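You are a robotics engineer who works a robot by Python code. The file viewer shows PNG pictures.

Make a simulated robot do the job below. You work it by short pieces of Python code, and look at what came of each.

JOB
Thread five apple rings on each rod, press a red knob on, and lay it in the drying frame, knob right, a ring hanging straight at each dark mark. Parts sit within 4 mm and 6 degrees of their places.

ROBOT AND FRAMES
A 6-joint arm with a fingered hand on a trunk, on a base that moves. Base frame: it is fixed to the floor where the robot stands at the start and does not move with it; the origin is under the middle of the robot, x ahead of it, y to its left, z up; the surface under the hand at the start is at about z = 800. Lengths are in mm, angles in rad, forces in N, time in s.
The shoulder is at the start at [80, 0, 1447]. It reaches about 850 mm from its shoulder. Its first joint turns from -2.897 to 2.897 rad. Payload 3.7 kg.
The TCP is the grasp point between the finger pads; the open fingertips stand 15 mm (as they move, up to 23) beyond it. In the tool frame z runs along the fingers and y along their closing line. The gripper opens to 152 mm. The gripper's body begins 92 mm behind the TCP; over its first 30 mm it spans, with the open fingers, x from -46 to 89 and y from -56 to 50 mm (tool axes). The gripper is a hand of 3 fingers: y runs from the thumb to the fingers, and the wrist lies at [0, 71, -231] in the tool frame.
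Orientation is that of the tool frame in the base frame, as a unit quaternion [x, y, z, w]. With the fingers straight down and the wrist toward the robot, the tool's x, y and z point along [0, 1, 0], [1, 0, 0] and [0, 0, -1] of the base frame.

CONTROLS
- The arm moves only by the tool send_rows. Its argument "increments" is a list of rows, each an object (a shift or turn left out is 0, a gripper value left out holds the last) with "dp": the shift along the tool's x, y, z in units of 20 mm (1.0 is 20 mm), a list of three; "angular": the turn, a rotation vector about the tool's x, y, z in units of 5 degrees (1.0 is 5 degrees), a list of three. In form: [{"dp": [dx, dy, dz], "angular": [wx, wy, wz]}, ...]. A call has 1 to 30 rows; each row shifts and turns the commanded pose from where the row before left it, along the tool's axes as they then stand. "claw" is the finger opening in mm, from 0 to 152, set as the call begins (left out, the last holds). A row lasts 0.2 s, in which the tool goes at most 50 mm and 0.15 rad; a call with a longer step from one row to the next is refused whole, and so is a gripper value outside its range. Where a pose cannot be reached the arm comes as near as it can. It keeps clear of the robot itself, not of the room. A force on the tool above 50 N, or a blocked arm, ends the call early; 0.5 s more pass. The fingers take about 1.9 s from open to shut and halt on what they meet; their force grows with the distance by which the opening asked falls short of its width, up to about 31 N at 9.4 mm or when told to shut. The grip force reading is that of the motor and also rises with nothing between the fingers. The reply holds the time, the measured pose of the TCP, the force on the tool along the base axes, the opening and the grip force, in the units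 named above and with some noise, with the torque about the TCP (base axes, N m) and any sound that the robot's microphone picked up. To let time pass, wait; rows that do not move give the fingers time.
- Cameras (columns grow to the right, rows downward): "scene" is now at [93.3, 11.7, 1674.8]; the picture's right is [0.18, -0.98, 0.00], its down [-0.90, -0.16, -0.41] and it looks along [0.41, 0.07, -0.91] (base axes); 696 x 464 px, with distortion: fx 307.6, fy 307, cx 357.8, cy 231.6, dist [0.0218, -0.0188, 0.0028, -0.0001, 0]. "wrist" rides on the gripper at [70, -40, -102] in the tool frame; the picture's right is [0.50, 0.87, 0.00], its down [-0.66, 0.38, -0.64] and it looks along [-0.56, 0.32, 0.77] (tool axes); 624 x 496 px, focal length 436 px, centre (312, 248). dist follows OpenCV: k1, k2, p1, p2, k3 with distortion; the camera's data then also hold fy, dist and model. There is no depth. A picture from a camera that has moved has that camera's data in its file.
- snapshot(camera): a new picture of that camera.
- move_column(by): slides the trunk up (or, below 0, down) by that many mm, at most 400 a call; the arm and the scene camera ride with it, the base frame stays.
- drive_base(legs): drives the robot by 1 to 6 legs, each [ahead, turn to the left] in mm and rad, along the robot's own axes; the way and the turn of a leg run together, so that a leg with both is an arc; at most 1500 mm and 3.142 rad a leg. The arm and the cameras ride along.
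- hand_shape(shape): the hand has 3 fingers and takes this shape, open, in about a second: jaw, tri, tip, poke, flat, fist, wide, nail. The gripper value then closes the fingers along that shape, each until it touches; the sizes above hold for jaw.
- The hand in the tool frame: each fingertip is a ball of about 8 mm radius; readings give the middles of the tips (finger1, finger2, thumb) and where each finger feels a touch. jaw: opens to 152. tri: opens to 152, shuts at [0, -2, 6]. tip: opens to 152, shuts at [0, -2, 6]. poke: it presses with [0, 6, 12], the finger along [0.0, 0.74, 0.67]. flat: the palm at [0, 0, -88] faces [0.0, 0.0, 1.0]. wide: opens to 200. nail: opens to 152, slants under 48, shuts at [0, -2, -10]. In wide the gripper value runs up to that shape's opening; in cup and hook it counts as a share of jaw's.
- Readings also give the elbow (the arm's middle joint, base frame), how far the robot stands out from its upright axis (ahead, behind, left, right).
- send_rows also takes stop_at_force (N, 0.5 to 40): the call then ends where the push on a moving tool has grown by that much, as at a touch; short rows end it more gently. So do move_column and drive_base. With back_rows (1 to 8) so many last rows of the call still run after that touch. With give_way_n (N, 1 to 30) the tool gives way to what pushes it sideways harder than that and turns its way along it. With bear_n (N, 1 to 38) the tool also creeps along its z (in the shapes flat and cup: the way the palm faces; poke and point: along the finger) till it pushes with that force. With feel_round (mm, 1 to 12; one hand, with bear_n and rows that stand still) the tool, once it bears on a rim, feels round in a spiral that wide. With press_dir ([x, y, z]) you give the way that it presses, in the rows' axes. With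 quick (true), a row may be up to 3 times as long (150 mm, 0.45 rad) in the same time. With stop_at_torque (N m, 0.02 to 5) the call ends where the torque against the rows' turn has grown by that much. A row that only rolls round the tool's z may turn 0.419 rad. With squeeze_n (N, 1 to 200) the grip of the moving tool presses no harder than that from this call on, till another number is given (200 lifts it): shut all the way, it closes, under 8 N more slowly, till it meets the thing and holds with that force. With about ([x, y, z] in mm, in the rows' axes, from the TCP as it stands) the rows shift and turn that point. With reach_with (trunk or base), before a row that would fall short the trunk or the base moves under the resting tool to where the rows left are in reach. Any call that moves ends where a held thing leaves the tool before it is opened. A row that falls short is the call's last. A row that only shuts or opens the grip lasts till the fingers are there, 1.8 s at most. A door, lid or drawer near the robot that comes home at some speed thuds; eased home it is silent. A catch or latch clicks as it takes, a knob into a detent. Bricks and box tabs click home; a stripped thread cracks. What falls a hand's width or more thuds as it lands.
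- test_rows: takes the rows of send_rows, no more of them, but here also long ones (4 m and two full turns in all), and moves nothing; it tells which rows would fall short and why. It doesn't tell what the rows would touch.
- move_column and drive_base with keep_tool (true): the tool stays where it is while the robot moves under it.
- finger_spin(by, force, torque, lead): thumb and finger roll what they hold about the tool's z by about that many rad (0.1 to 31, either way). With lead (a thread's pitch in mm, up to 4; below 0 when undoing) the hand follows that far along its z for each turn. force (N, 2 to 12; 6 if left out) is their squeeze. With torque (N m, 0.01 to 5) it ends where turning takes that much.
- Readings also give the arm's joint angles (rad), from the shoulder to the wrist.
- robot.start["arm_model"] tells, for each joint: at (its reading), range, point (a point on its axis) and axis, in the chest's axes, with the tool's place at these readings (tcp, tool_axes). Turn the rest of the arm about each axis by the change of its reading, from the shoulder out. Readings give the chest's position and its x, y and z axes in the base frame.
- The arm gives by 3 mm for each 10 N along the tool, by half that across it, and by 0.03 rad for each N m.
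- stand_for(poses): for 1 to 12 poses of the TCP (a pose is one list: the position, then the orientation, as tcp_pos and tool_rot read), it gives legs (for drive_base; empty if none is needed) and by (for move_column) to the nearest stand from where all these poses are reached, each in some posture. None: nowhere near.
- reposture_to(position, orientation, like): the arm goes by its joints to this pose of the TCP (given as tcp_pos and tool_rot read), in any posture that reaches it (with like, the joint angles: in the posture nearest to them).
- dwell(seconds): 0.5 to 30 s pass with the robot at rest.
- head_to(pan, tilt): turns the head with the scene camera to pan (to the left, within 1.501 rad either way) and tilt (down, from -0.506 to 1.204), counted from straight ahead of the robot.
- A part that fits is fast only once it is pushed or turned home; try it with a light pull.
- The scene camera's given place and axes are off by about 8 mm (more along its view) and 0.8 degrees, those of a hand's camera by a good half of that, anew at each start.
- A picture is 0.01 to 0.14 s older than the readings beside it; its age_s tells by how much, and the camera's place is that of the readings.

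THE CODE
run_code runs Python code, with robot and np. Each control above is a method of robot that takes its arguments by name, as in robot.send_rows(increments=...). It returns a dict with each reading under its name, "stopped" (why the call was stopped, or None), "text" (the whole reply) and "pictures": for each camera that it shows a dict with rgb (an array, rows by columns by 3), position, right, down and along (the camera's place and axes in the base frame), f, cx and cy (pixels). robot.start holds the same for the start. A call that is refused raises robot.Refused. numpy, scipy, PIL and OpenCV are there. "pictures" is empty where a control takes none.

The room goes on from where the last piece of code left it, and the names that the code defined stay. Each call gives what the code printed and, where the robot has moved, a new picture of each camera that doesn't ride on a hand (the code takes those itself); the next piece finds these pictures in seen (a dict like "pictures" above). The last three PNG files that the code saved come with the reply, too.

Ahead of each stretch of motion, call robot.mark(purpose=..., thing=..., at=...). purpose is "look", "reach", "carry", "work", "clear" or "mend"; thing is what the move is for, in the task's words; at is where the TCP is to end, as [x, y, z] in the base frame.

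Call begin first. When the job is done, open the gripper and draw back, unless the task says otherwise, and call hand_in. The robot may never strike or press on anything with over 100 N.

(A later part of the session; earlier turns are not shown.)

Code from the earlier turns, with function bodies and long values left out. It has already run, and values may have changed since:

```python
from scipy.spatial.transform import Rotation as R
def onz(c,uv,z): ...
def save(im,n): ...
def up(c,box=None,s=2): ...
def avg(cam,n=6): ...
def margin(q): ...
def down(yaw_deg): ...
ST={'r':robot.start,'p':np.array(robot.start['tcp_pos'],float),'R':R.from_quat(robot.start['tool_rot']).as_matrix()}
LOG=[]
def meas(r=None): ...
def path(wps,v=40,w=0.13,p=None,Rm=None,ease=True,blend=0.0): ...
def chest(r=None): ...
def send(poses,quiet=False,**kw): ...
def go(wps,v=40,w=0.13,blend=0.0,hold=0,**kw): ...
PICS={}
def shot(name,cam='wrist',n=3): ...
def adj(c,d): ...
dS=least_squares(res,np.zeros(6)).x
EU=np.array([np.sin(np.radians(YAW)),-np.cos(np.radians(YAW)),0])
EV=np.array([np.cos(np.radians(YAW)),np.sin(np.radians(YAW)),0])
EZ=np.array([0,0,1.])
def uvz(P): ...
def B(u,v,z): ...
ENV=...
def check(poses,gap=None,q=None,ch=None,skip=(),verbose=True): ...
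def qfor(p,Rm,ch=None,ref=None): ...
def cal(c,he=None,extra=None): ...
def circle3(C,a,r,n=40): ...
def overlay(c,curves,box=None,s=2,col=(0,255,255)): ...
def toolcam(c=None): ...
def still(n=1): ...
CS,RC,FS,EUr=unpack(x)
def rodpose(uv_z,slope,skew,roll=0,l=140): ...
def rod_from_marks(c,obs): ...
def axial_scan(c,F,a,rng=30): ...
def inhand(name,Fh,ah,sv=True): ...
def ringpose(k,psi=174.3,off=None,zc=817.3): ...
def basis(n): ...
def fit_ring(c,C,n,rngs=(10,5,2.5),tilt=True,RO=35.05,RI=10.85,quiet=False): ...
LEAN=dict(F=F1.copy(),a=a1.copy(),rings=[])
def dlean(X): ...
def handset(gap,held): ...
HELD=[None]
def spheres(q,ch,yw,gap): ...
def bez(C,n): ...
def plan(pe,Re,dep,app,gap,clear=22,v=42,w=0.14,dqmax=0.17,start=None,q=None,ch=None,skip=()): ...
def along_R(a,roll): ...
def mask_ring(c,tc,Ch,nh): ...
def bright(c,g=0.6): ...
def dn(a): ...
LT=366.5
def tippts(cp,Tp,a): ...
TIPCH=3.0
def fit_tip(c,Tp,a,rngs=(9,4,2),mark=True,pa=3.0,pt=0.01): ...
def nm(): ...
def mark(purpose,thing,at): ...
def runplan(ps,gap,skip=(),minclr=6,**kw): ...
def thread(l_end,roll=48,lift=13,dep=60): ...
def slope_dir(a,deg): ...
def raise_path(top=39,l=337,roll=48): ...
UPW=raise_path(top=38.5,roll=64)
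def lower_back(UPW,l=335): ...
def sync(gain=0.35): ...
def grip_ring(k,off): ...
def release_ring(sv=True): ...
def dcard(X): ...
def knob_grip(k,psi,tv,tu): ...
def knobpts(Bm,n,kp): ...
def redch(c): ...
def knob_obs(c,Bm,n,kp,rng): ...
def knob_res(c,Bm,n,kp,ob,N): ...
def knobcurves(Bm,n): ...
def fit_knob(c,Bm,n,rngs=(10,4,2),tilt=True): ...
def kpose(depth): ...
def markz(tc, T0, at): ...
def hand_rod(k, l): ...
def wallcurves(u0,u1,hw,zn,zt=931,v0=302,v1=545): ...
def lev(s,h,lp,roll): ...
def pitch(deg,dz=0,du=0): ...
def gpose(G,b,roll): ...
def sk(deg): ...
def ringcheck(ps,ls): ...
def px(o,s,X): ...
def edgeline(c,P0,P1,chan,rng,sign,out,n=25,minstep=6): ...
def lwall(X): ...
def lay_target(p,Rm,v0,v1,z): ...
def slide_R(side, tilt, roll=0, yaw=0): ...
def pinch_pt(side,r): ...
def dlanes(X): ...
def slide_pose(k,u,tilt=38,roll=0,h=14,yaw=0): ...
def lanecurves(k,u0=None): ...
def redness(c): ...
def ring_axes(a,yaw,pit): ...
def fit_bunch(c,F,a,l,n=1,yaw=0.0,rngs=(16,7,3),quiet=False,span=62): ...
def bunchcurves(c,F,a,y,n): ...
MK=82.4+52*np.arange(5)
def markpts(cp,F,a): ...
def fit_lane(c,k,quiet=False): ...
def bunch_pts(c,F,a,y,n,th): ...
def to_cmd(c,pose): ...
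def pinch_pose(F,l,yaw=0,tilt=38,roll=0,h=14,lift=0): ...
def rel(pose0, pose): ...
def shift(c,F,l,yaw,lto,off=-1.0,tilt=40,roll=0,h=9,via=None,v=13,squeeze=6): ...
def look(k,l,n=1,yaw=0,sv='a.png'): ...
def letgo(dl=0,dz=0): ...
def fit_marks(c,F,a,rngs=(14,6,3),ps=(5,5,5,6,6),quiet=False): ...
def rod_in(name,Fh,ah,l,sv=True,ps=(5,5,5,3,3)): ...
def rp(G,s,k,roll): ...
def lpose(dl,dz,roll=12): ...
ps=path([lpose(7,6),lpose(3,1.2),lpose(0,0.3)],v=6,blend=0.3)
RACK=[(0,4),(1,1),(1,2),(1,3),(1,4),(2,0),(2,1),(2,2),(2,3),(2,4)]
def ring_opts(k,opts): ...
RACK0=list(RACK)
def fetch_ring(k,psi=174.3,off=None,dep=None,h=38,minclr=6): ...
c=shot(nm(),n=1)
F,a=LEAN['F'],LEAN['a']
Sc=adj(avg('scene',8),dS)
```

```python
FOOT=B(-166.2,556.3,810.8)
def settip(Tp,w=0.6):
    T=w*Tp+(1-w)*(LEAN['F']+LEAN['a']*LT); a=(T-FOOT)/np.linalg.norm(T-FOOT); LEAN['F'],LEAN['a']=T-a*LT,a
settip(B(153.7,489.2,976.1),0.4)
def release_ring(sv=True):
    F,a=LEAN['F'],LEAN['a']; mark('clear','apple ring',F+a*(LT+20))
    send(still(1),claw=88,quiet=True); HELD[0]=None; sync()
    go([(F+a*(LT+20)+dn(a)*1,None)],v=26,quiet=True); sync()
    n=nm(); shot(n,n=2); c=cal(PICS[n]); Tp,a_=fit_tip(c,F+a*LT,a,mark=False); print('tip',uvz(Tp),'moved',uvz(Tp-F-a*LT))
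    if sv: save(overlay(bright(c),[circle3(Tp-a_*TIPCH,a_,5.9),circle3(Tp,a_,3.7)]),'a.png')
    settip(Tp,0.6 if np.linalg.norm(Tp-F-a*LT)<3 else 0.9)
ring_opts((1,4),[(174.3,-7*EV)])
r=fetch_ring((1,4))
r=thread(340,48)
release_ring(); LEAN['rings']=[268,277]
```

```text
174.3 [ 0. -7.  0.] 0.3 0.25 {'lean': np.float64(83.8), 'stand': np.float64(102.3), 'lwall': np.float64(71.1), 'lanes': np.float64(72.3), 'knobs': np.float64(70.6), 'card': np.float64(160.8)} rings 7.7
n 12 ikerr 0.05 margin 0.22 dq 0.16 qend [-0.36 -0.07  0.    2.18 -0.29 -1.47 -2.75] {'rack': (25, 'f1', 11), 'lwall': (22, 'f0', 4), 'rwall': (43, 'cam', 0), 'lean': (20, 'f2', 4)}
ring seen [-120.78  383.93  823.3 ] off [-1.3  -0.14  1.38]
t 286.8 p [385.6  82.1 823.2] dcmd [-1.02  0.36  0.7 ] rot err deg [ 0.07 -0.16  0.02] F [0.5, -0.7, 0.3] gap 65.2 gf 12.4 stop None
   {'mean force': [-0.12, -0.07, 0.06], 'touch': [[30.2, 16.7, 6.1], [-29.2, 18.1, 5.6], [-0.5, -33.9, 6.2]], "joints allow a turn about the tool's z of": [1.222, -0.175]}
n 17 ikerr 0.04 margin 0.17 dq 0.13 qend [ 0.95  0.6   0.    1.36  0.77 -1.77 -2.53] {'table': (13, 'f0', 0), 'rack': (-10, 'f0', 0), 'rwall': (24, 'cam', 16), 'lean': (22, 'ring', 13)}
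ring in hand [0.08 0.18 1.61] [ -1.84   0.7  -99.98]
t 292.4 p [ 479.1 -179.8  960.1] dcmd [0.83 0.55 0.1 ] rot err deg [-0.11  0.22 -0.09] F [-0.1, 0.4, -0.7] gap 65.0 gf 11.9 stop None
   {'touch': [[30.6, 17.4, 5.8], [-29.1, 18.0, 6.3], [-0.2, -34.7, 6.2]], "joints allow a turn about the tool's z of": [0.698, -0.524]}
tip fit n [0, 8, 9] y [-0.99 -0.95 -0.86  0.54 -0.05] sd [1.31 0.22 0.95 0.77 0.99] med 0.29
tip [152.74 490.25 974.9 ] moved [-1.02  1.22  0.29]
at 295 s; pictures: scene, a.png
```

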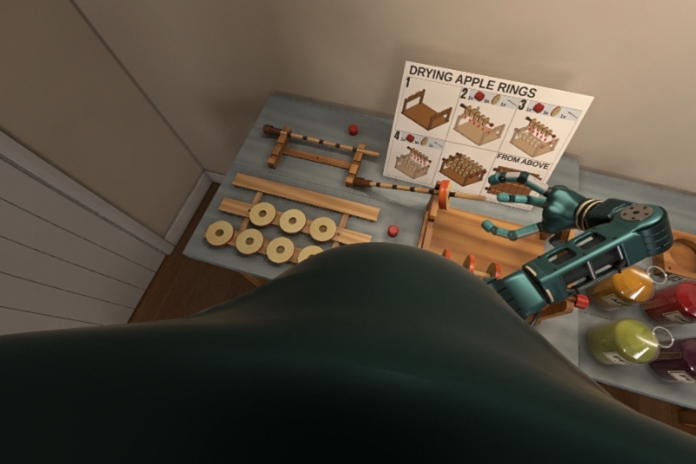

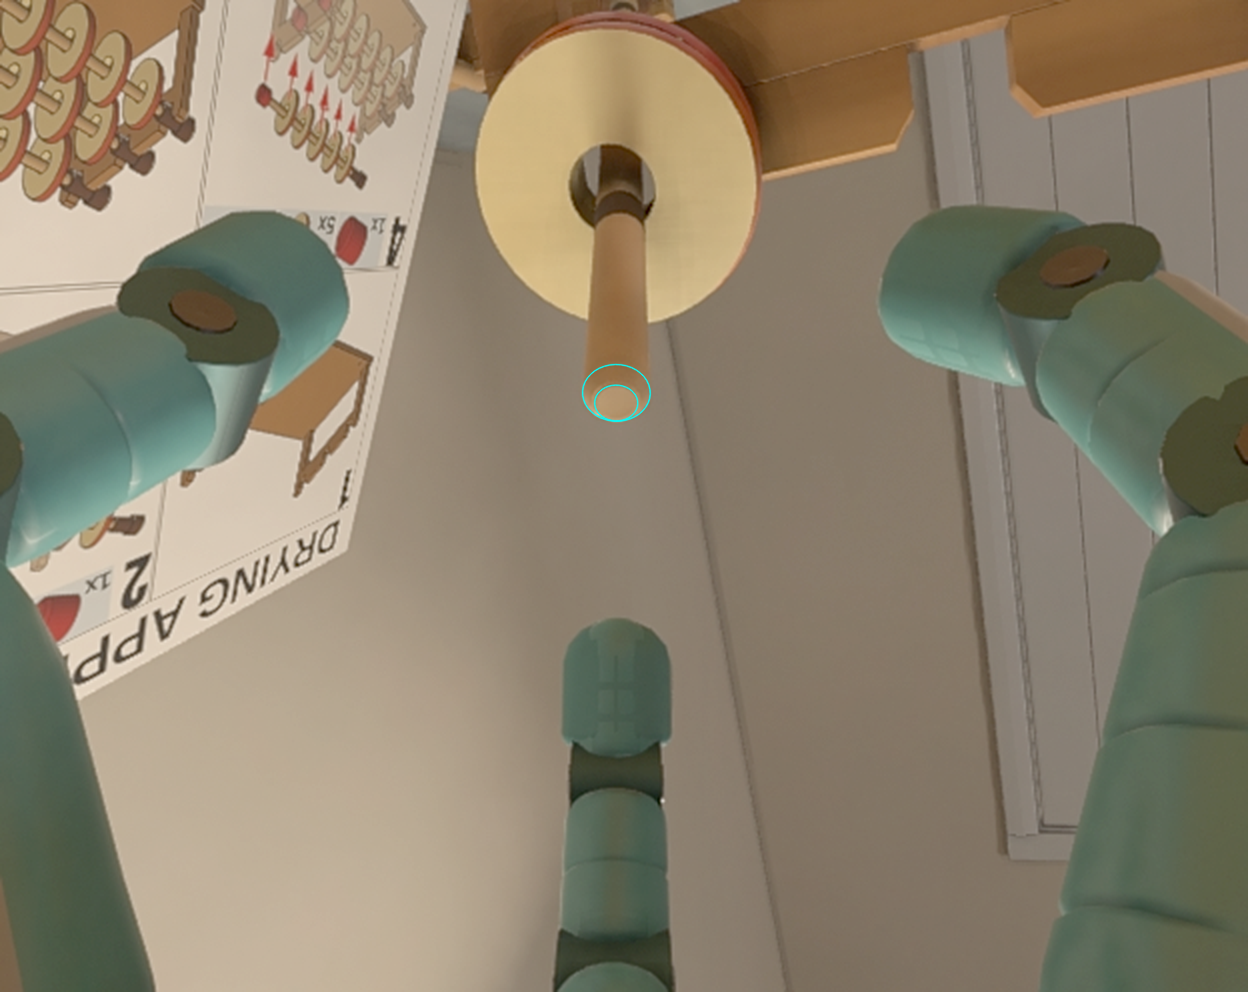

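```python
r=fetch_ring((1,3))
r=thread(337,48)
UPW=raise_path(top=38.5,roll=48); mark('work','rod',UPW[-1][0])
ps=path(UPW,v=13,w=0.05); check(ps,gap=66,skip=('lean',))
r=send(ps+[ps[-1]]*2)
c=shot(nm(),n=1); save(up(bright(c),None,1.5),'a.png')
Sc=adj(avg('scene',4),dS); save(up(bright(Sc,0.8),(330,120,540,240),5),'b.png')
```

```text
n 14 ikerr 0.03 margin 0.21 dq 0.16 qend [-0.62  0.06  0.    2.03 -0.44 -1.53 -2.53] {'rack': (25, 'f0', 13), 'lwall': (35, 'f0', 3), 'rwall': (42, 'cam', 0), 'lean': (18, 'f2', 3)}
ring seen [-205.66  384.4   820.93] off [-0.11  0.06 -0.98]
t 300.9 p [394.8 169.  821.5] dcmd [-0.5   0.18 -0.06] rot err deg [ 0.16 -0.01 -0.12] F [0.8, 0.3, -0.1] gap 65.3 gf 12.1 stop None
   {'mean force': [0.16, 0.04, 0.0], 'touch': [[29.7, 17.0, 6.4], [-31.1, 17.8, 5.8], [0.1, -34.6, 5.9]], "joints allow a turn about the tool's z of": [1.047, -0.349]}
n 19 ikerr 0.03 margin 0.1 dq 0.13 qend [ 0.95  0.6   0.    1.36  0.77 -1.77 -2.53] {'table': (12, 'f2', 0), 'rack': (-11, 'f2', 0), 'lwall': (42, 'ring', 11), 'rwall': (25, 'cam', 18), 'lean': (20, 'ring', 14)}
t 302.8 p [434.8 113.8 918.7] dcmd [-28.75 342.11 -70.46] rot err deg [-46.23  -6.08  35.68] F [-0.2, 0.2, -0.2] gap 54.2 gf 0.1 stop stopped in row 8: the held thing left the tool; the commanded pose is now the measured one
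   {"joints allow a turn about the tool's z of": [0.524, -0.524], 'stopped in row 8': 'the held thing left the tool; the commanded pose is now the measured one'}
Traceback (most recent call last):
  File "code130", line 2, in <module>
    r=thread(337,48)
  File "code61", line 6, in thread
    assert 61<r['finger_gap']<70 and not r['stopped'],'ring lost'
           ^^^^^^^^^^^^^^^^^^^^^^^^^^^^^^^^^^^^^^^^^^
AssertionError: ring lost
at 303 s; pictures: scene
```

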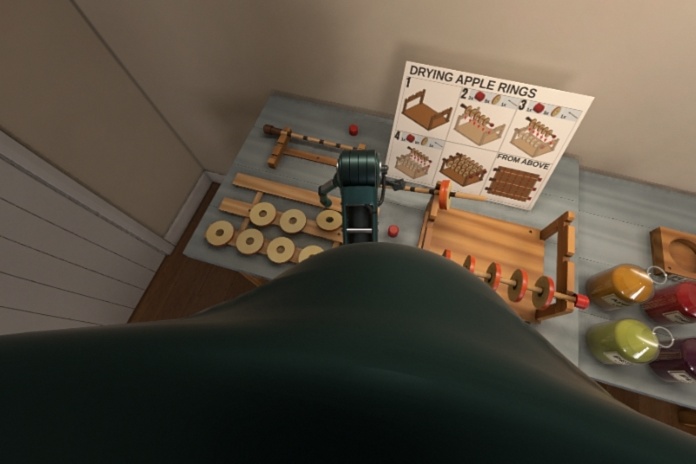

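```python
HELD[0]=None
print(LOG[-1])
c=cal(shot('d1',n=3)); save(up(bright(c,0.8),None,2),'a.png')
Sc=adj(avg('scene',10),dS); save(up(bright(Sc,0.8),(230,150,410,280),6),'b.png')
```

```text
clock: 302.8
tcp_pos: [434.8, 113.8, 918.7]
tool_rot: [-0.572, 0.805, 0.141, 0.071]
ft_force: [-0.2, 0.2, -0.2]
wrist_torque: [0.02, -0.01, -0.01]
finger_gap: 54.2
grasp_force: 0.1
shape: jaw
fingertips: [[30.1, 17.5, 5.8], [-29.9, 17.0, 5.9], [0.0, -35.1, 6.3]]
joint angles: [-0.208, 0.155, 0.0, 2.149, -0.079, -1.698, -2.532]
elbow: [165.0, 16.1, 998.8]
joints allow a turn about the tool's z of: [0.524, -0.524]
trunk travel left (down, up): [-691.0, 149.0]
robot x, y, heading: [1.1, -0.0, -0.002]
stands out: [510.0, 268.0, 304.0, 304.0]
chest position: [-0.6, 2.1, 1330.6]
chest axes: [[1.0, 0.0, 0.0007], [0.0, 1.0, -0.0018], [-0.0007, 0.0018, 1.0]]
head pan, tilt: [0.182, 1.145]
stopped in row 8: the held thing left the tool; the commanded pose is now the measured one
at 303 s; pictures: a.png, b.png
```

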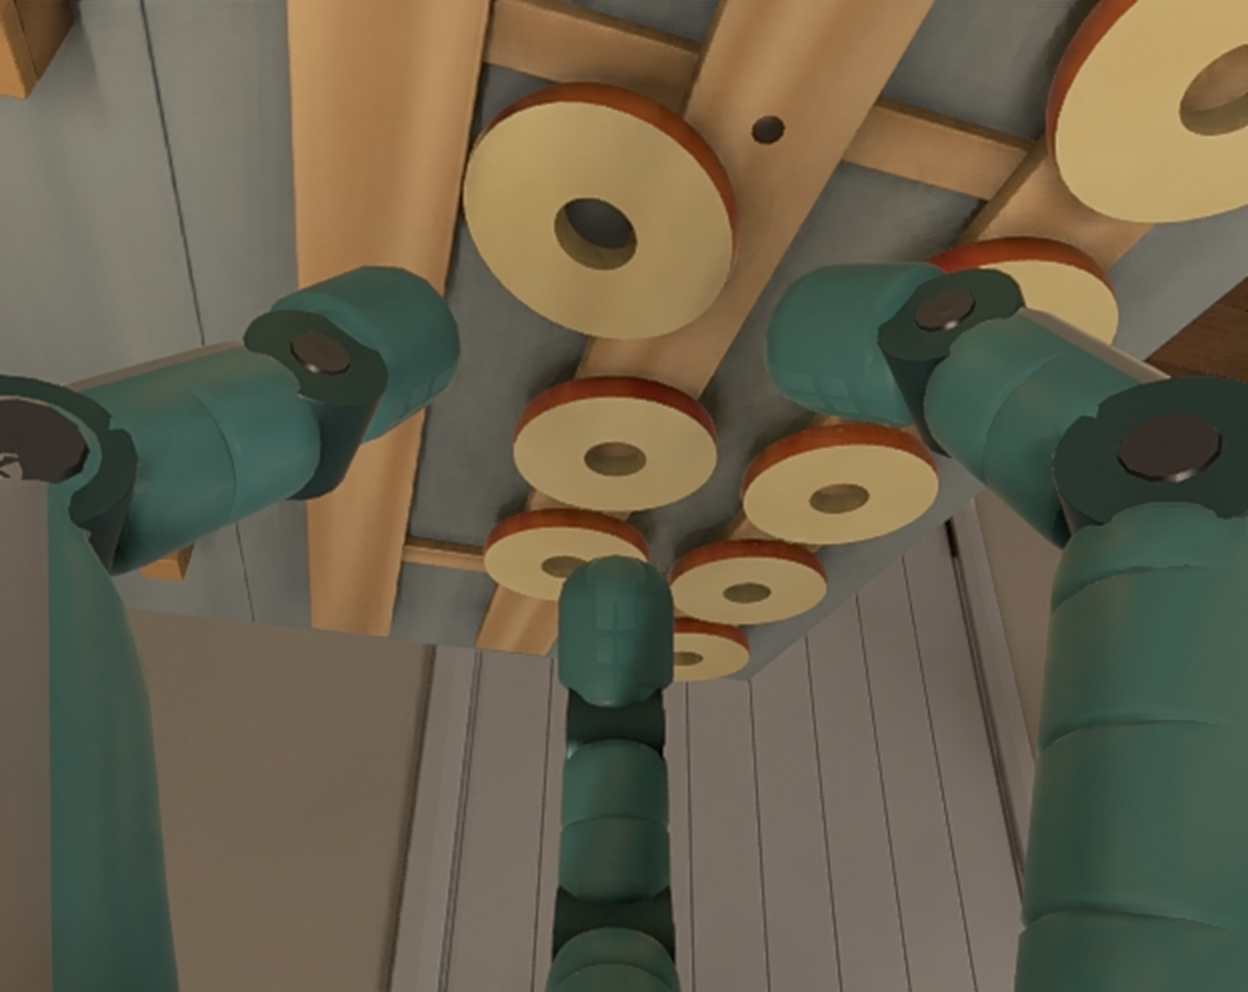

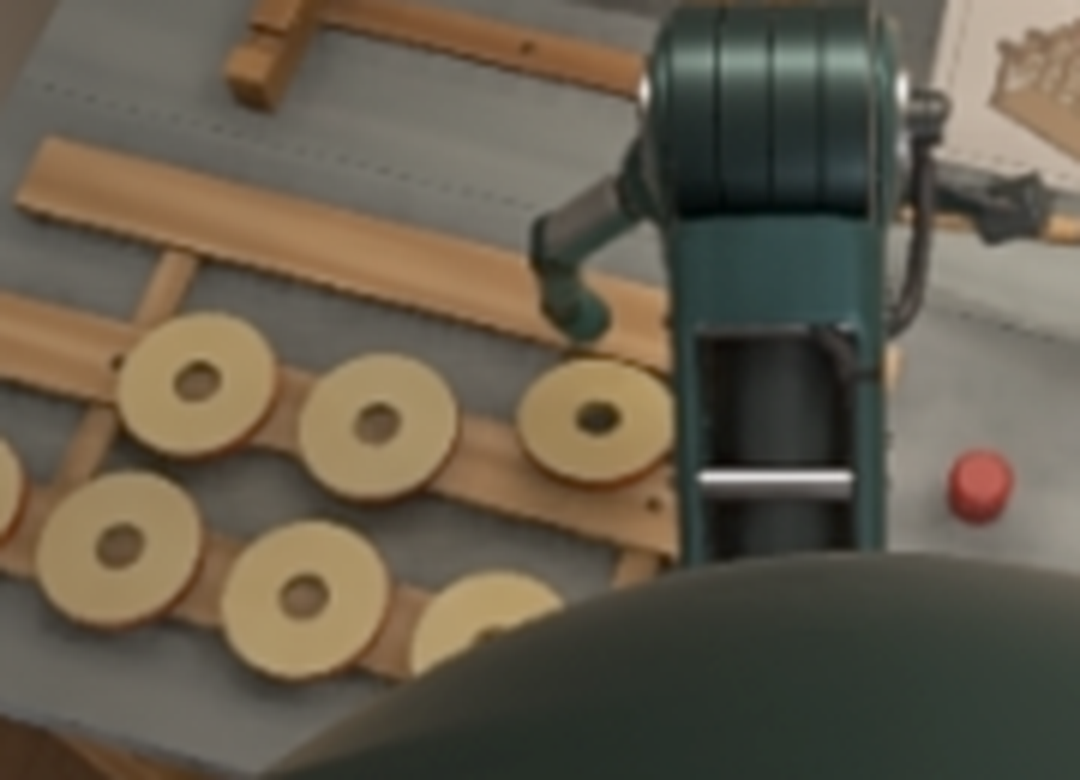

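```python
c=cal(PICS['d1'])
C0=onz(c,np.array([[298,117.]]),820)[0]; print(uvz(C0))
n0=EZ*np.cos(0.28)+EV*np.sin(0.28)
Cd,nd=fit_ring(c,C0,n0,(14,7,3,2)); print(uvz(Cd),uvz(nd),np.degrees(np.arccos(nd[2])))
C2_,n2_=fit_ring(c,RC[(1,2)],EZ,(10,5,2.5),tilt=False); print(uvz(C2_),uvz(RC[(1,2)]))
sl=[np.array([B(-330,v,812.5),B(-100,v,812.5)]) for v in (365,405,451,491)]+[np.array([B(u,300,805),B(u,470,805)]) for u in (-150,-170)]
save(overlay(bright(c,0.8),[circle3(Cd,nd,35),circle3(Cd,nd,10.85),circle3(Cd-nd*9,nd,35)]+sl,(170,0,470,240),4),'a.png')
cp=cal(PICS[[k for k in PICS if k.startswith('W')][-1]]); print([k for k in PICS][-5:])
tc=toolcam(cp); save(up(bright(cp,0.8),None,1.5),'b.png')
```

```text
[-198.92  415.94  820.  ]
ring fit n [56, 56] y [-0.22 -1.19 -0.56  1.79  0.13] med 0.0
[-200.07  416.13  819.36] [-0.    0.23  0.97] 13.115573440515373
ring fit n [56, 56] y [-1.01  0.16  1.19 -0.02 -0.01] med 0.03
[-291.22  385.55  823.1 ] [-291.62  384.6   821.92]
['W49', 'W50', 'W51', 'W52', 'd1']
at 303 s; pictures: a.png, b.png
```

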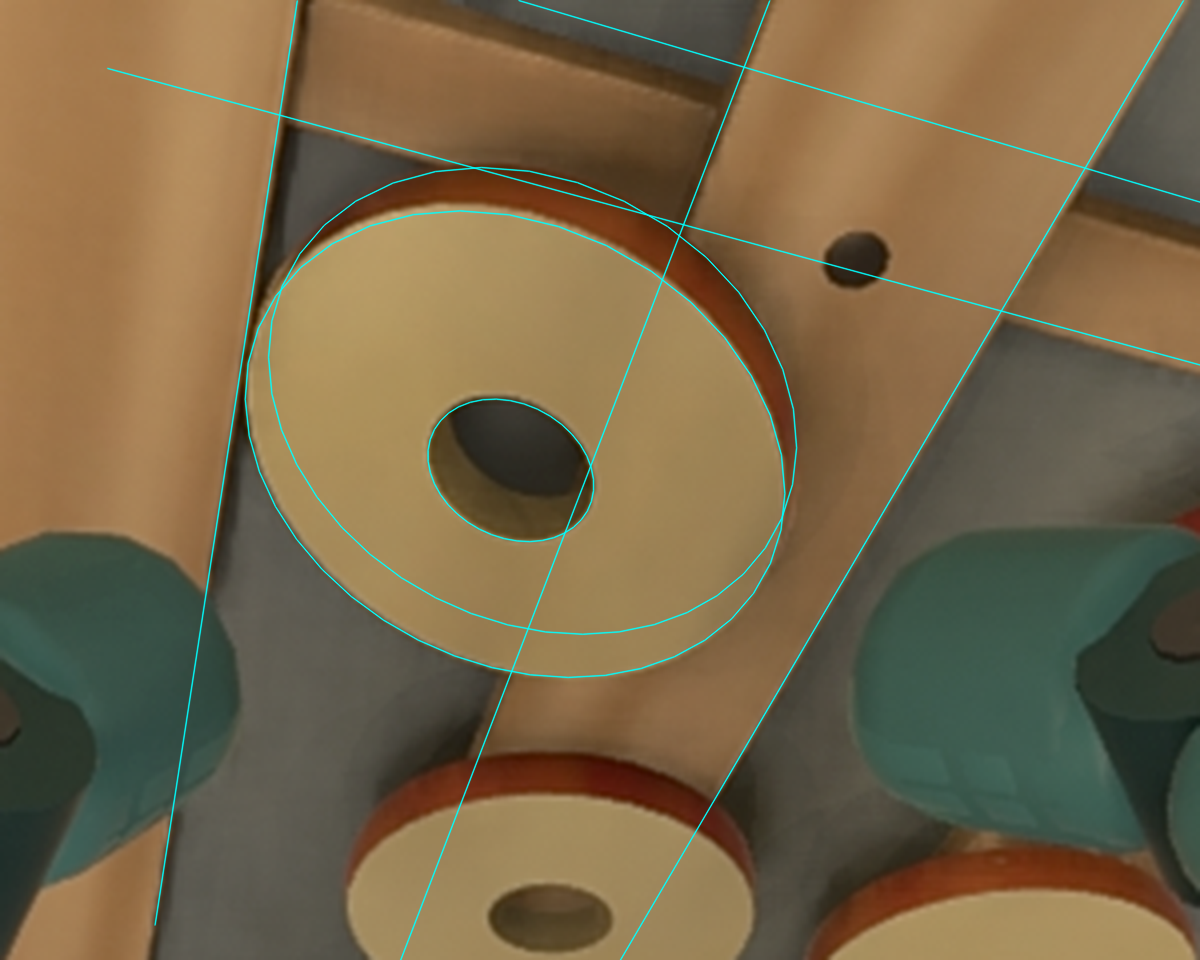

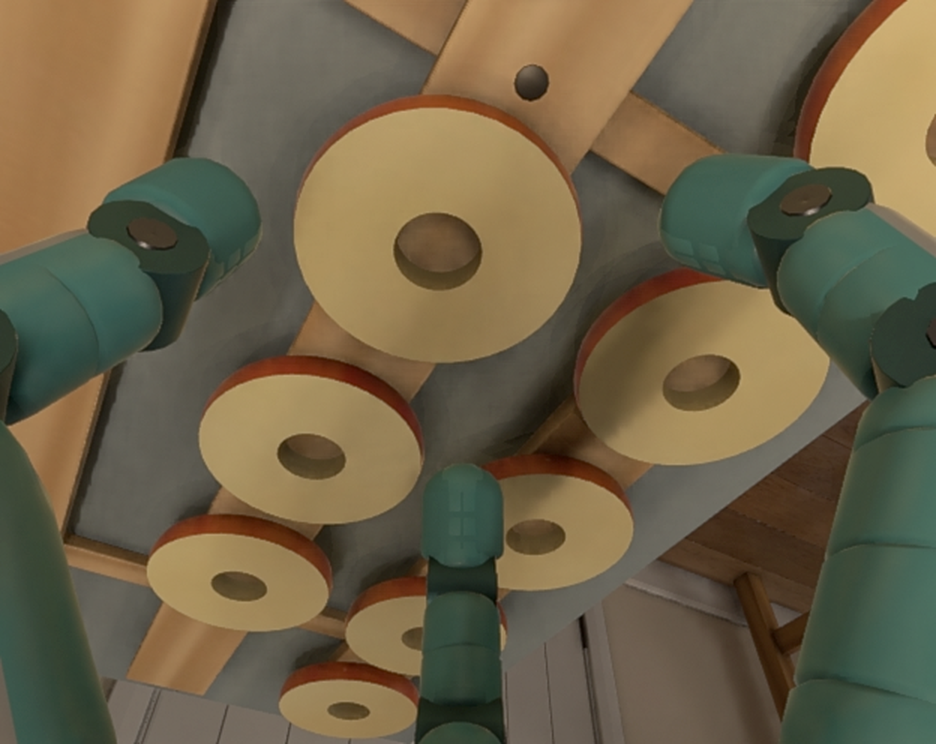

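```python
import types,dis
used={}
def gl(co):
    s={i.argval for i in dis.get_instructions(co) if i.opname=='LOAD_GLOBAL'}
    for k in co.co_consts:
        if isinstance(k,types.CodeType): s|=gl(k)
    return s
G_=globals()
for name_,fn_ in list(G_.items())+[('ENV'+k,v) for k,v in ENV.items()]:
    if isinstance(fn_,types.FunctionType) and fn_.__globals__ is G_:
        for v_ in gl(fn_.__code__):
            if v_ in G_ and not callable(G_[v_]) and not isinstance(G_[v_],types.ModuleType): used.setdefault(v_,[]).append(name_)
for k_,v_ in used.items(): print(k_,v_[:7],str(G_[k_])[:70].replace('\n',' ') if k_ not in('PICS','ST','LOG','_HS') else '')
th=np.linspace(0,2*np.pi,60,endpoint=False)
tc=toolcam(PICS['W52']); p,Rm=PICS['W52']['tcp']
Ct,nt=fit_ring(tc,Rm.T@(RC[(1,3)]-p),Rm.T@EZ,tilt=False); print('true',uvz(p+Rm@Ct),'used [-205.66 384.4 820.93]')
for n in [k for k in PICS if k.startswith('W')][-8:]:
    tc=toolcam(PICS[n]); 
    if np.linalg.norm(PICS[n]['tcp'][0]-(LEAN['F']+LEAN['a']*(LT+32)))<6: print(n,fit_ring(tc,np.array([0,0,0.5]),np.array([0,0,-1.]),(8,3)))
Cd,nd=fit_ring(c,Cd,nd,(8,4,2)); print(uvz(Cd),uvz(nd),np.degrees(np.arccos(nd[2])))
C2_,n2_=fit_ring(c,RC[(1,2)],EZ,(10,5,2.5),tilt=False); print(uvz(C2_),uvz(RC[(1,2)]))
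save(overlay(bright(c,0.8),[circle3(Cd,nd,35),circle3(Cd,nd,10.85),circle3(Cd-nd*9,nd,35)]+sl,(170,0,470,240),4),'a.png')
```

```text
robot ['avg', 'send', 'column', 'runplan', 'mark'] <__main__.Robot object at 0x7ff3b41b8980>
T0 ['fk'] [ 518.7  132.  -524.1]
PT ['fk'] [[  79.9   -0.1   98.3]  [  79.9   -0.1    0.1]  [ 154.6   19.3  -67.3
q0 ['fk'] [-0.25  0.85  0.    0.48  0.18 -2.01  0.27]
AX ['fk'] [[ 0.    0.   -1.  ]  [ 0.25 -0.97  0.  ]  [ 0.    0.    0.  ]  [ 0.25
R0 ['fk'] [[ 0.  1.  0.]  [ 1.  0.  0.]  [ 0.  0. -1.]]
CH ['fk', 'allik'] [   0.5   -0.4 1447.1]
RG ['ik', 'margin', 'm_', 'plan'] [[-2.86  2.86]  [-1.15  2.16]  [ 0.    0.  ]  [ 0.03  2.57]  [-2.86  2
IDX ['ik', 'margin', 'plan'] [0, 1, 3, 4, 5, 6]
ST ['meas', 'brief', 'mkrows', 'path', 'chest', 'simq', 'send'] 
LOG ['send', 'column'] 
PICS ['shot', 'camat', 'toolcam', 'unpack', 'inhand', 'grip_ring', 'thread'] 
EZ ['B', 'uvz', 'thread_R', 'rodframe', 'rodpose', 'dn', 'fetch_ring'] [0. 0. 1.]
EV ['B', 'uvz', 'thread_R', 'sk', 'unpack', 'rodpose', 'ringpose'] [ 1.  -0.1  0. ]
EU ['B', 'uvz', 'thread_R', 'sk', 'unpack', 'rodpose', 'along_R'] [-0.1 -1.   0. ]
CIR ['res', 'ringobs'] [[ 1.    0.    0.  ]  [ 0.99  0.13  0.  ]  [ 0.97  0.26  0.  ]  [ 0.92
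O2 ['res'] [(0, 0, array([[529.05,  62.06],        [526.1 ,  59.14],        [522.
O1 ['res'] [(0, (0, 3), 8, array([[346.58,  61.37],        [351.47,  51.66],     
NV ['res'] 7
NP ['nm'] [52]
KNOBS ['f', 'ENVknobs'] [array([434.03, -17.63, 799.08]), array([757.66, 152.47, 799.08])]
ch ['show'] {'g': array([[118.58, 119.  , 119.45, ...,  30.71,  30.82,  30.94],   
HELD ['spheres', 'fetch_ring', 'grip_ring', 'release_ring'] [None]
ENV ['check', 'rodcheck', 'plan', 'runplan', 'ringcheck', 'ring_opts'] {'table': <function <lambda> at 0x7ff3a159bb00>, 'rack': <function <la
CT ['toolR', 'toolcam'] [[ 0.5  -0.66 -0.56]  [ 0.87  0.38  0.32]  [-0.   -0.64  0.77]]
HE ['cal', 'toolcam', 'to_cmd', 'shift'] [ 3.19  0.38 -0.75  0.   -0.01  0.  ]
ROD ['rodcurves'] {'fat': (22, 13), 'thin': (56, 10), 'm0': 82.4, 'pitch': 52.0, 'mw': 1
views ['unpack'] ['W0', 'W1', 'W2', 'W3', 'W4', 'W5', 'W6']
RPAR ['fit_rod', 'axial_scan'] (82.4, 52.0, 13.8, 5.9)
LANE ['lwall', 'lean', 'wallcurves', 'dlanes', 'slide_pose', 'lanecurves', 'fit_lane'] [335.6, 423.8, 512.0]
ZN ['lwall', 'lean', 'ENVlwall'] 913.5
UL ['lwall', 'lean', 'ENVlwall'] 47.5
ZT ['lean', 'wallcurves', 'ENVtable'] 799.3
USUP ['lean'] -170.5
Fh ['rodpose', 'lev', 'gpose', 'ringcheck', 'lay_target', 'rp', 'lpose'] [-137.39   -6.52   11.88]
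ah ['rodpose', 'lev', 'gpose', 'ringcheck', 'lay_target', 'rp', 'lpose'] [ 1.   -0.   -0.02]
RC ['ringpose', 'grip_ring', 'ring_opts'] {(0, 0): array([514.91, 414.4 , 821.92]), (0, 1): array([506.1 , 328.7
th ['fit_ring'] [False False False False False False False False False False False Fal
LEAN ['dlean', 'fetch_ring', 'thread', 'release_ring', 'raise_path', 'lower_back', 'settip'] {'F': array([570.43, 111.32, 810.17]), 'a': array([-0.27, -0.85,  0.45
_HS ['handset'] 
FD ['handset'] [[ 0.87  0.5 ]  [-0.87  0.5 ]  [ 0.   -1.  ]]
TIPCH ['tippts', 'release_ring'] 3.0
LT ['tippts', 'thread', 'release_ring', 'settip'] 366.5
RACK ['fetch_ring', 'ring_opts'] [(1, 1), (1, 2), (2, 0), (2, 1), (2, 2), (2, 3), (2, 4)]
KN ['knob_grip'] {'near': array([434.03, -17.63, 799.08]), 'mid': array([745.72,  82.31
t60 ['knobpts'] [0.   0.09 0.17 0.26 0.35 0.44 0.52 0.61 0.7  0.79 0.87 0.96 1.05 1.13
ks ['bm'] ['near', 'mid', 'far']
KP ['knobcurves', 'fit_knob'] [13.7, 24.0, 3.0]
R0k ['kpose'] [[-0.74 -0.62  0.27]  [-0.11  0.51  0.85]  [-0.67  0.6  -0.44]]
at ['kpose'] [ 1.    0.   -0.01]
Te ['kpose'] [-1.28 -0.44 60.15]
Kh ['kpose'] [ 0.73 -0.52 17.72]
P0 ['kpose'] [343.5  -82.52 812.  ]
aw ['lev'] [-0.29 -0.87  0.4 ]
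piv ['lev'] [ 503.62 -100.52  923.12]
hz ['pitch'] [-0.3  -0.95  0.  ]
axp ['pitch'] [ 0.95 -0.3   0.  ]
Gh ['pitch'] [ 0.  -5.4  6. ]
UF ['lay_target'] 16.6
RINGU ['dlanes', 'ENVlanes'] {0: [np.float64(99.4), np.float64(151.4), np.float64(203.4), np.float6
ZR ['dlanes', 'lanecurves', 'fit_lane', 'ENVlanes'] 924.0
RODU ['dlanes', 'lanecurves', 'fit_lane', 'ENVlanes'] {0: 17.0}
ZC ['slide_pose'] 919.15
HT ['bunch_pts'] 4.6
MK ['markpts'] [ 82.4 134.4 186.4 238.4 290.4]
aL ['lpose'] [-0.26 -0.85  0.45]
FL ['lpose'] [569.76 110.2  810.92]
FOOT ['settip'] [570.06 110.13 810.8 ]
STANDRODS ['ENVstand'] [655]
UR ['ENVrwall'] 344.5
ring fit n [60, 60] y [ 0.33 -0.   -0.05 -0.01 -0.01] med 0.23
true [-205.24  384.45  821.87] used [-205.66 384.4 820.93]
ring fit n [47, 60] y [-1.36 -0.15  1.16 -0.33  0.  ] med 0.37
W47 (array([-1.23,  0.6 , -0.66]), array([-0.01,  0.  , -1.  ]))
ring fit n [46, 60] y [-0.09 -0.14 -0.7   0.07  0.25] med 0.35
W50 (array([-0.03,  0.16,  1.2 ]), array([-0.  , -0.01, -1.  ]))
ring fit n [60, 60] y [-0.15  0.37 -0.01 -0.97  0.03] med 0.28
[-199.69  416.22  819.33] [0.   0.25 0.97] 14.672791606521358
ring fit n [60, 60] y [-0.42 -0.68  0.47 -0.04  0.06] med 0.26
[-292.18  385.18  822.39] [-291.62  384.6   821.92]
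at 303 s; pictures: a.png
```

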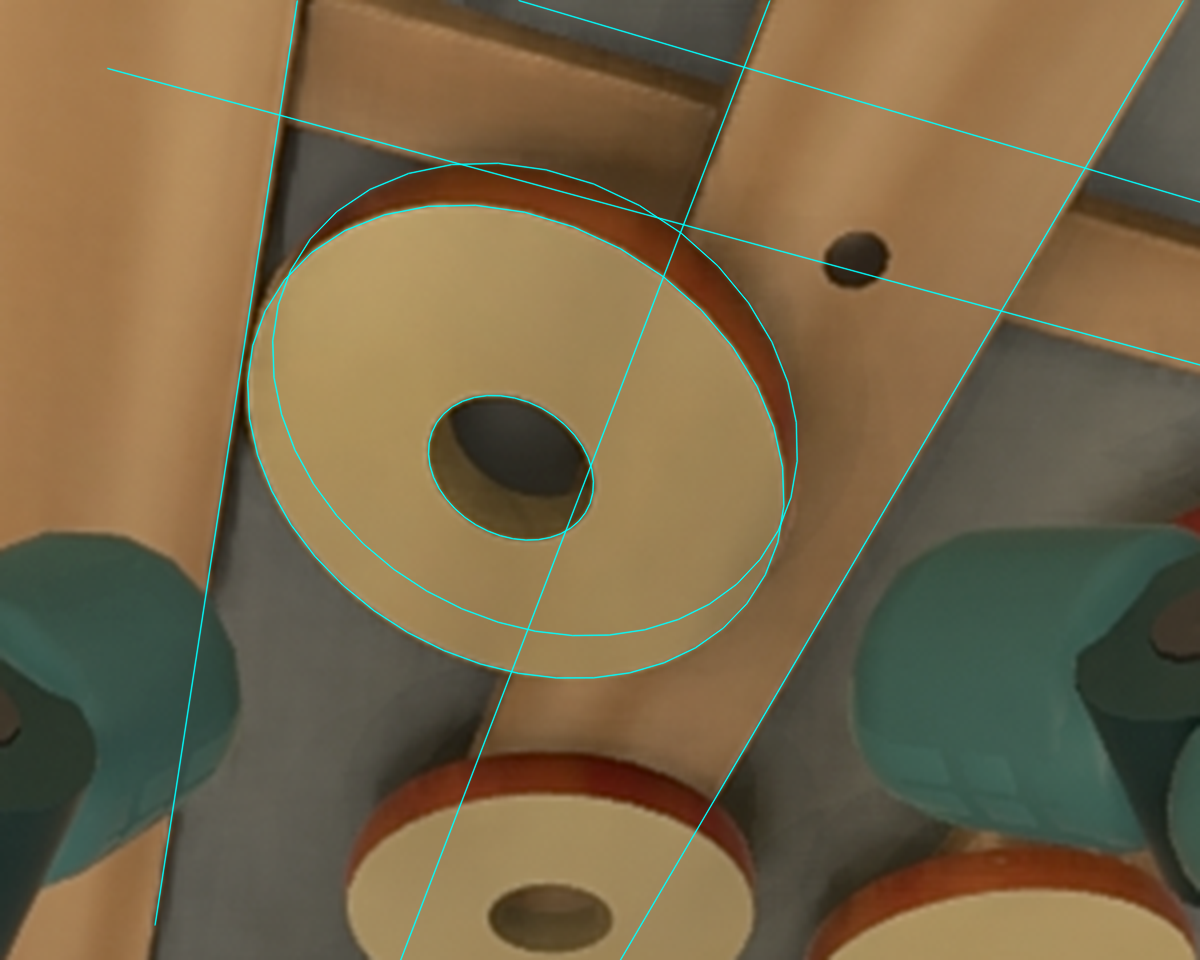

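```python
Rp=R.from_rotvec(EU*np.radians(25)).as_matrix()@down(174.3)
def ppose(C,n,Rm,dv=5,dz=0.8):
    ef=np.cross(n,EU); ef/=np.linalg.norm(ef)
    return C-n*4.25+ef*dv+EZ*dz-Rm@np.array([0,23.5,6.3])
gP=ppose(Cd,nd,Rp); print(uvz(gP),margin(qfor(gP,Rp)))
mark('mend','apple ring',gP)
ps=plan(gP+EZ*26,Rp,-EZ*10,EZ*40,92); runplan(ps,92,claw=92); sync()
n=nm(); shot(n,n=3); tc=toolcam(PICS[n]); p,Rm=meas()
Ct,nt=fit_ring(tc,Rm.T@(Cd-p),Rm.T@nd); print(uvz(p+Rm@Ct),uvz(Rm@nt))
c2=cal(PICS[n])
save(overlay(bright(c2,0.8),[circle3(p+Rm@Ct,Rm@nt,35),circle3(p+Rm@Ct-Rm@nt*8.5,Rm@nt,35)]+[np.array([B(-330,v,813.3),B(-100,v,813.3)]) for v in (365,405,451,491)]+[np.array([B(u,405,805.5),B(u,451,805.5)]) for u in (-148,-168)]),'a.png')
```

```text
[-199.7   438.62  830.39] 0.7111002472192882
n 7 ikerr 0.03 margin 0.37 dq 0.13 qend [-0.67 -0.06  0.    1.94 -0.8  -1.06 -2.29] {'table': (31, 'f0', 6), 'rack': (9, 'f0', 6)}
t 304.7 p [456.  155.7 857.7] dcmd [-0.28  0.55  1.31] rot err deg [ 0.04 -0.2   0.23] F [0.3, 0.2, -0.3] gap 91.4 gf 0.0 stop None
   {"joints allow a turn about the tool's z of": [1.396, -0.349]}
ring fit n [56, 60] y [ 0.29  0.21  0.4  -0.11 -0.1 ] med 0.24
[-199.59  416.66  819.63] [0.   0.25 0.97]
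at 305 s; pictures: scene, a.png
```

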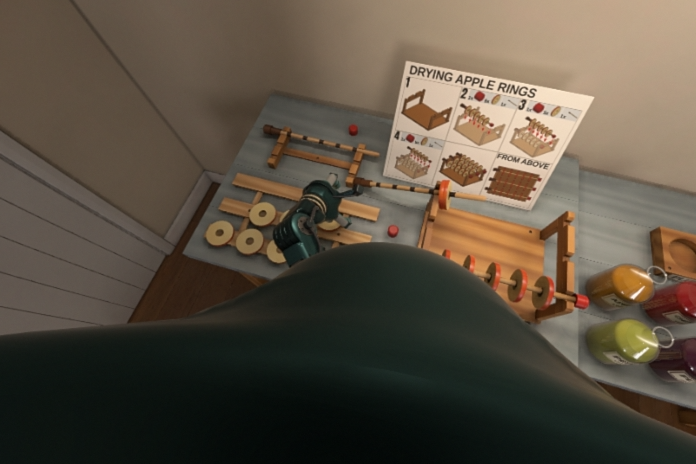

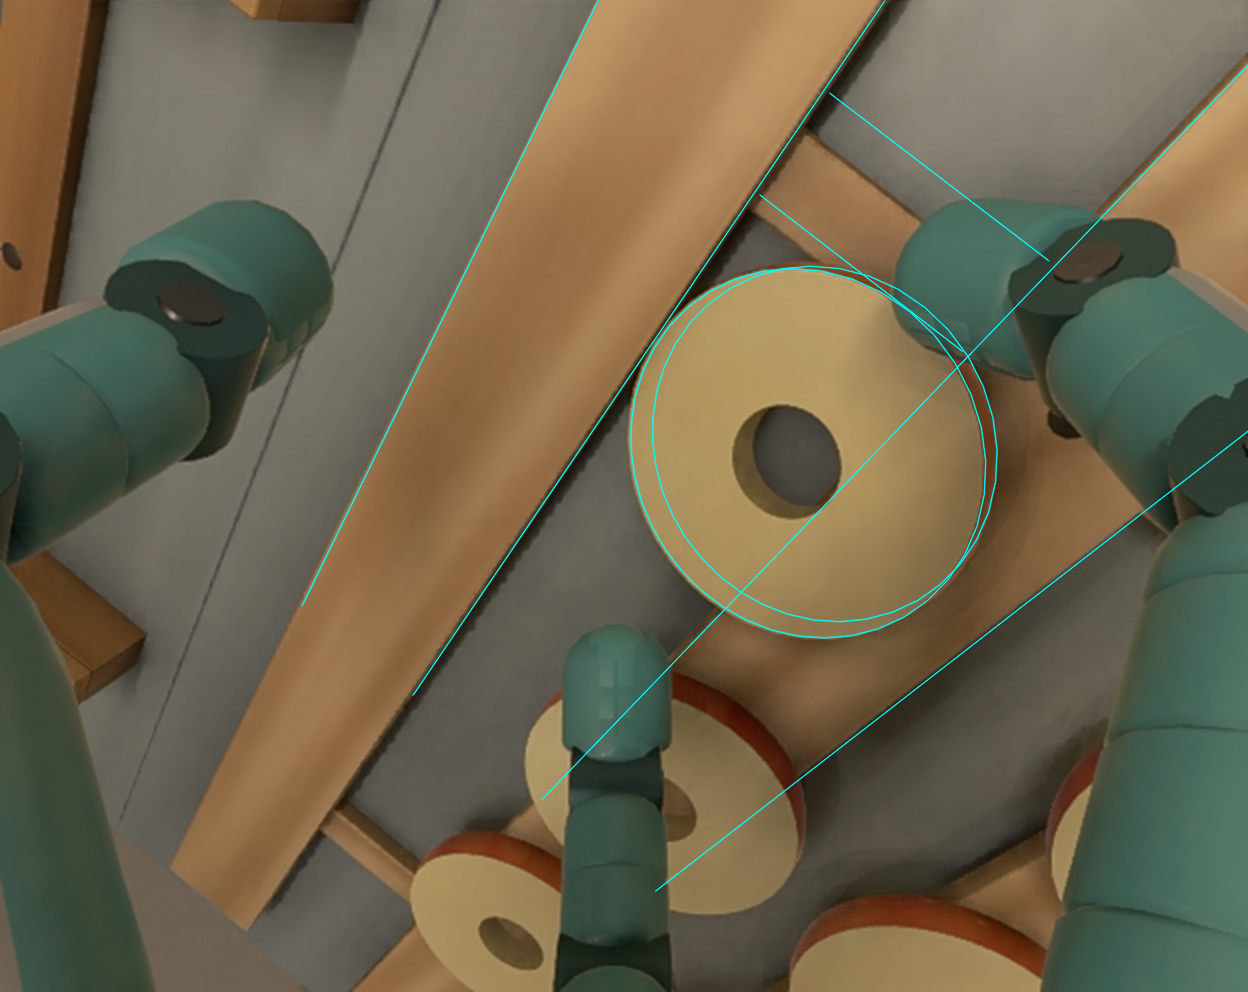

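```python
gP2=ppose(p+Rm@Ct,Rm@nt,Rp); tgt=ST['p']+(gP2-p)
r=send(path([(tgt,None)],v=9),stop_at_force=5); assert not r['stopped']
r=send(still(4),claw=64,squeeze_n=8); assert r['touch'][0] and r['touch'][1]
P1=ST['p'].copy()
r=send(path([(P1+B(0,-1.5,6),None),(P1+B(0,-9,8),None),(P1+B(0,-31.5,7),None)],v=8,blend=0.3))
r=send(still(2),claw=88,quiet=True); sync()
n=nm(); shot(n,n=2); tc=toolcam(PICS[n]); p,Rm=meas()
Ct,nt=fit_ring(tc,Rm.T@(B(-200,385,821.9)-p),Rm.T@EZ); print(uvz(p+Rm@Ct),uvz(Rm@nt))
save(overlay(bright(tc,0.8),[circle3(Ct,nt,35),circle3(Ct,nt,10.85)]),'a.png')
```

```text
t 306.4 p [456.3 154.1 828.7] dcmd [-0.61 -0.54 -1.16] rot err deg [0.07 0.05 0.01] F [0.4, -1.2, -0.2] gap 91.5 gf 0.1 stop None
   {'touch': [[43.7, 29.8, 12.3], None, None], "joints allow a turn about the tool's z of": [1.571, -0.524]}
t 312.1 p [455.  152.7 829.5] dcmd [-1.91 -1.94 -0.36] rot err deg [-0.1   0.2   0.05] F [-1.3, -2.5, 0.8] gap 73.2 gf 8.0 stop None
   {'mean force': [-1.31, -2.49, 0.95], 'touch': [[39.8, 27.2, 10.2], [-31.6, 22.6, 4.8], None], "joints allow a turn about the tool's z of": [1.571, -0.524]}
t 313.8 p [426.6 157.3 840.4] dcmd [ 1.03 -0.47  3.54] rot err deg [ 0.21 -0.31  0.04] F [1.4, -0.5, 6.9] gap 72.5 gf 7.7 stop None
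   {'touch': [[36.2, 24.5, 9.4], [-35.7, 25.1, 8.0], None], "joints allow a turn about the tool's z of": [1.396, -0.524]}
ring fit n [58, 60] y [ 0.11  0.17 -0.19  0.05 -0.01] med 0.28
[-199.98  385.2   821.71] [0. 0. 1.]
at 316 s; pictures: scene, a.png
```

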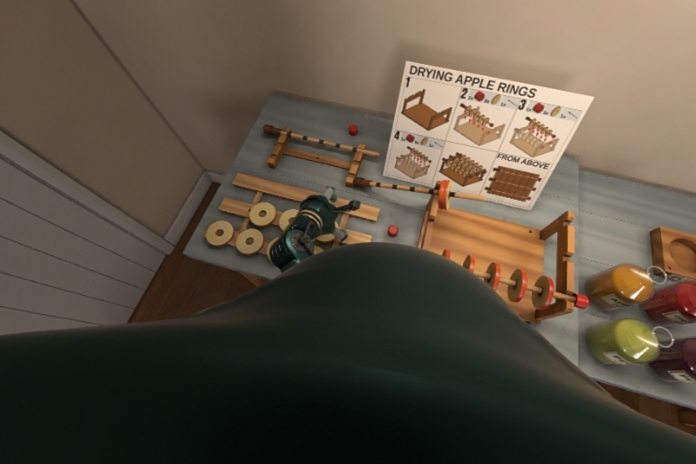

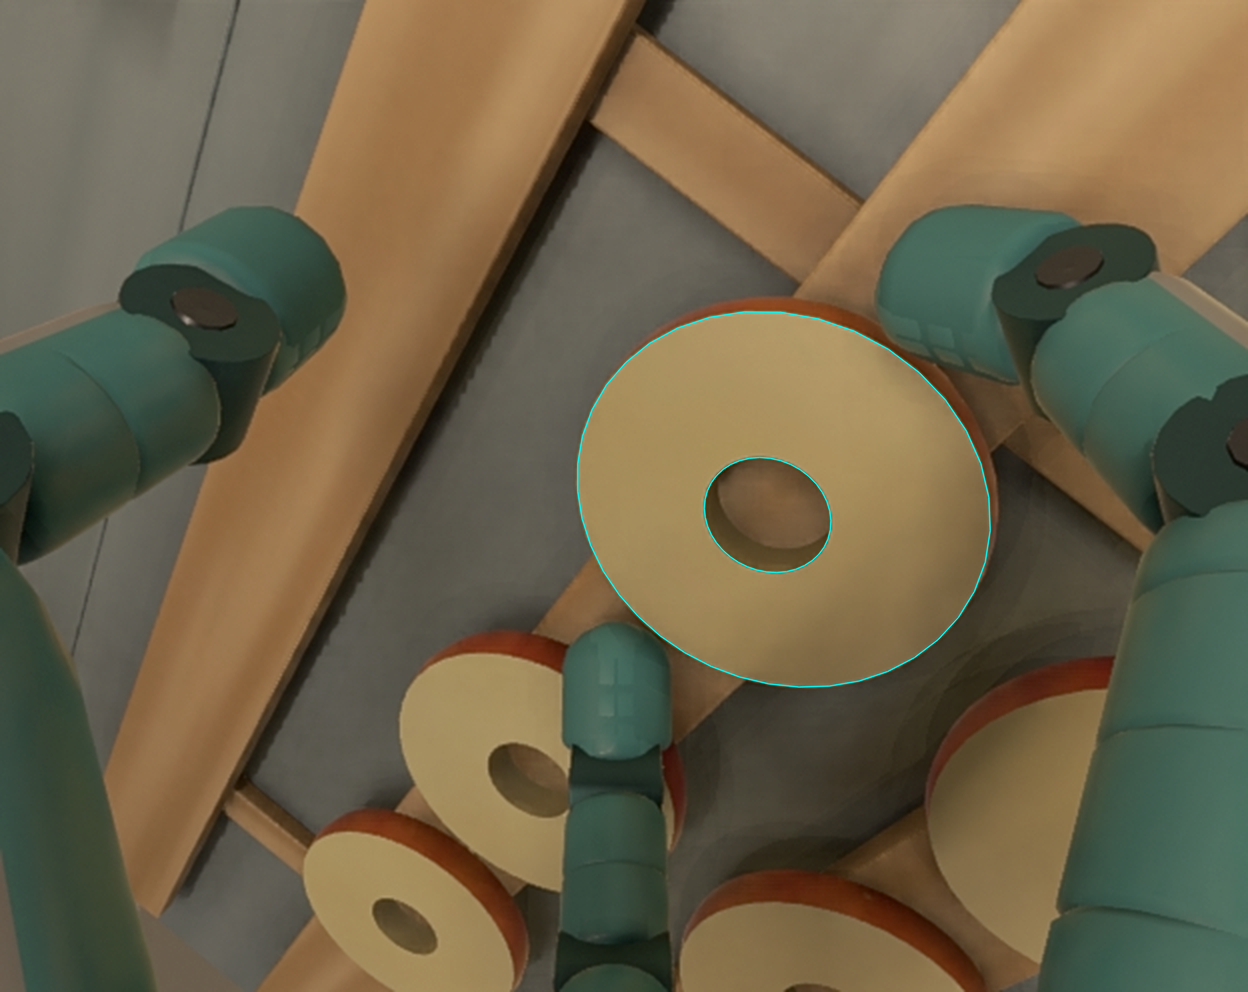

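```python
ZTOP=1.8
def grip_ring(k,off):
    n=nm(); shot(n,n=2); tc=toolcam(PICS[n]); p,Rm=meas()
    Ct,nt=fit_ring(tc,Rm.T@(RC[k]-p),Rm.T@EZ,tilt=False,quiet=True); seen_=p+Rm@Ct
    print('ring seen',uvz(seen_),'off',uvz(seen_-RC[k])); assert np.linalg.norm(seen_-RC[k])<6
    want=Rm.T@(-off)+[0,0,ZTOP]; d=Ct-want
    go([(ST['p']+ST['R']@d,None)],v=15,quiet=True)
    n=nm(); shot(n,n=1); C2,n2=fit_ring(toolcam(PICS[n]),want,nt,(8,4,2),tilt=False,quiet=True); e=C2-want; print('down, error',e)
    pre=[(ST['p']+ST['R']@np.array([0,0,e[2]]),ST['R'])]*2 if abs(e[2])>1.0 else []
    if pre: send(pre,quiet=True)
    r=send(still(4),claw=54,squeeze_n=12,quiet=True); HELD[0]='ring'
    n=nm(); shot(n,n=1); Ch,nh=fit_ring(toolcam(PICS[n]),np.array([0,0,ZTOP]),np.array([0,0,-1.]),(8,4,2),quiet=True)
    print('held',Ch,nh*100,r['finger_gap'],r['grasp_force'],r.get('touch'),r['mean force'])
    assert 61<r['finger_gap']<70 and r['grasp_force']>8 and all(t is not None for t in r.get('touch',[None])),'no grip'
    assert 0.3<Ch[2]<3.6 and np.hypot(*nh[:2])<0.06,'poor grip'
    return r
RC[(1,3)]=np.r_[(p+Rm@Ct)[:2],821.9]
g,Rg=ringpose((1,3),174.3,-7*EV,818.0); mark('mend','apple ring',g)
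ps=path([(ST['p']+EZ*12,None),(g+EZ*24,Rg)],v=16,w=0.12,blend=0.4); check(ps,gap=88)
send(ps,quiet=True); sync()
r=grip_ring((1,3),-7*EV)
```

```text
n 6 ikerr 0.05 margin 0.47 dq 0.12 qend [-0.6   0.04  0.    2.   -0.43 -1.48 -2.53] {'table': (20, 'f0', 0), 'rack': (-2, 'f0', 0)}
ring seen [-199.39  385.48  822.14] off [0.59 0.28 0.24]
down, error [ 0.26 -0.08 -1.32]
held [0.18 0.43 1.65] [   0.03    0.15 -100.  ] 65.0 11.8 [[30.6, 17.1, 6.0], [-30.3, 18.2, 6.1], [-0.4, -34.5, 6.1]] [0.07, 0.09, 0.11]
at 320 s; pictures: scene
```

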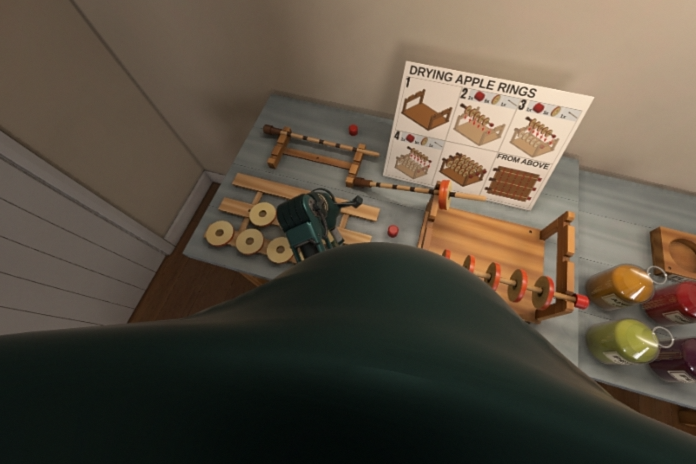

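```python
r=thread(337,48)
UPW=raise_path(top=38.5,roll=48); mark('work','rod',UPW[-1][0])
ps=path(UPW,v=13,w=0.05); check(ps,gap=66,skip=('lean',))
r=send(ps+[ps[-1]]*2)
c=shot(nm(),n=1); save(up(bright(c),None,1.5),'a.png')
Sc=adj(avg('scene',4),dS); save(up(bright(Sc,0.8),(330,120,540,240),5),'b.png')
```

```text
n 19 ikerr 0.06 margin 0.1 dq 0.13 qend [ 0.95  0.6   0.    1.35  0.76 -1.76 -2.54] {'table': (16, 'f0', 0), 'rack': (-7, 'f0', 0), 'lwall': (43, 'ring', 11), 'rwall': (25, 'cam', 18), 'lean': (22, 'ring', 14)}
ring in hand [0.02 0.33 1.86] [   0.19    0.01 -100.  ]
t 326.2 p [ 480.2 -176.9  957.6] dcmd [ 0.34  0.44 -1.07] rot err deg [ 0.03 -0.08 -0.18] F [0.0, 0.9, 0.8] gap 64.9 gf 12.0 stop None
   {'touch': [[29.3, 17.2, 6.8], [-29.5, 18.2, 6.5], [0.7, -34.5, 5.9]], "joints allow a turn about the tool's z of": [0.698, -0.524]}
n 7 ikerr 0.0 margin 0.2 dq 0.06 qend [ 0.74  0.49  0.    1.77  0.69 -1.81 -2.36] {}
t 328.4 p [ 490.1 -136.9 1021.1] dcmd [-2.06  0.51 -2.62] rot err deg [0.17 0.01 0.02] F [0.2, 0.0, -0.6] gap 64.9 gf 11.9 stop None
   {'mean force': [0.01, -0.28, -0.46], 'touch': [[30.2, 17.0, 5.5], [-29.7, 17.5, 5.0], [-0.3, -34.1, 5.6]], "joints allow a turn about the tool's z of": [0.349, -0.698]}
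at 328 s; pictures: scene, a.png, b.png
```

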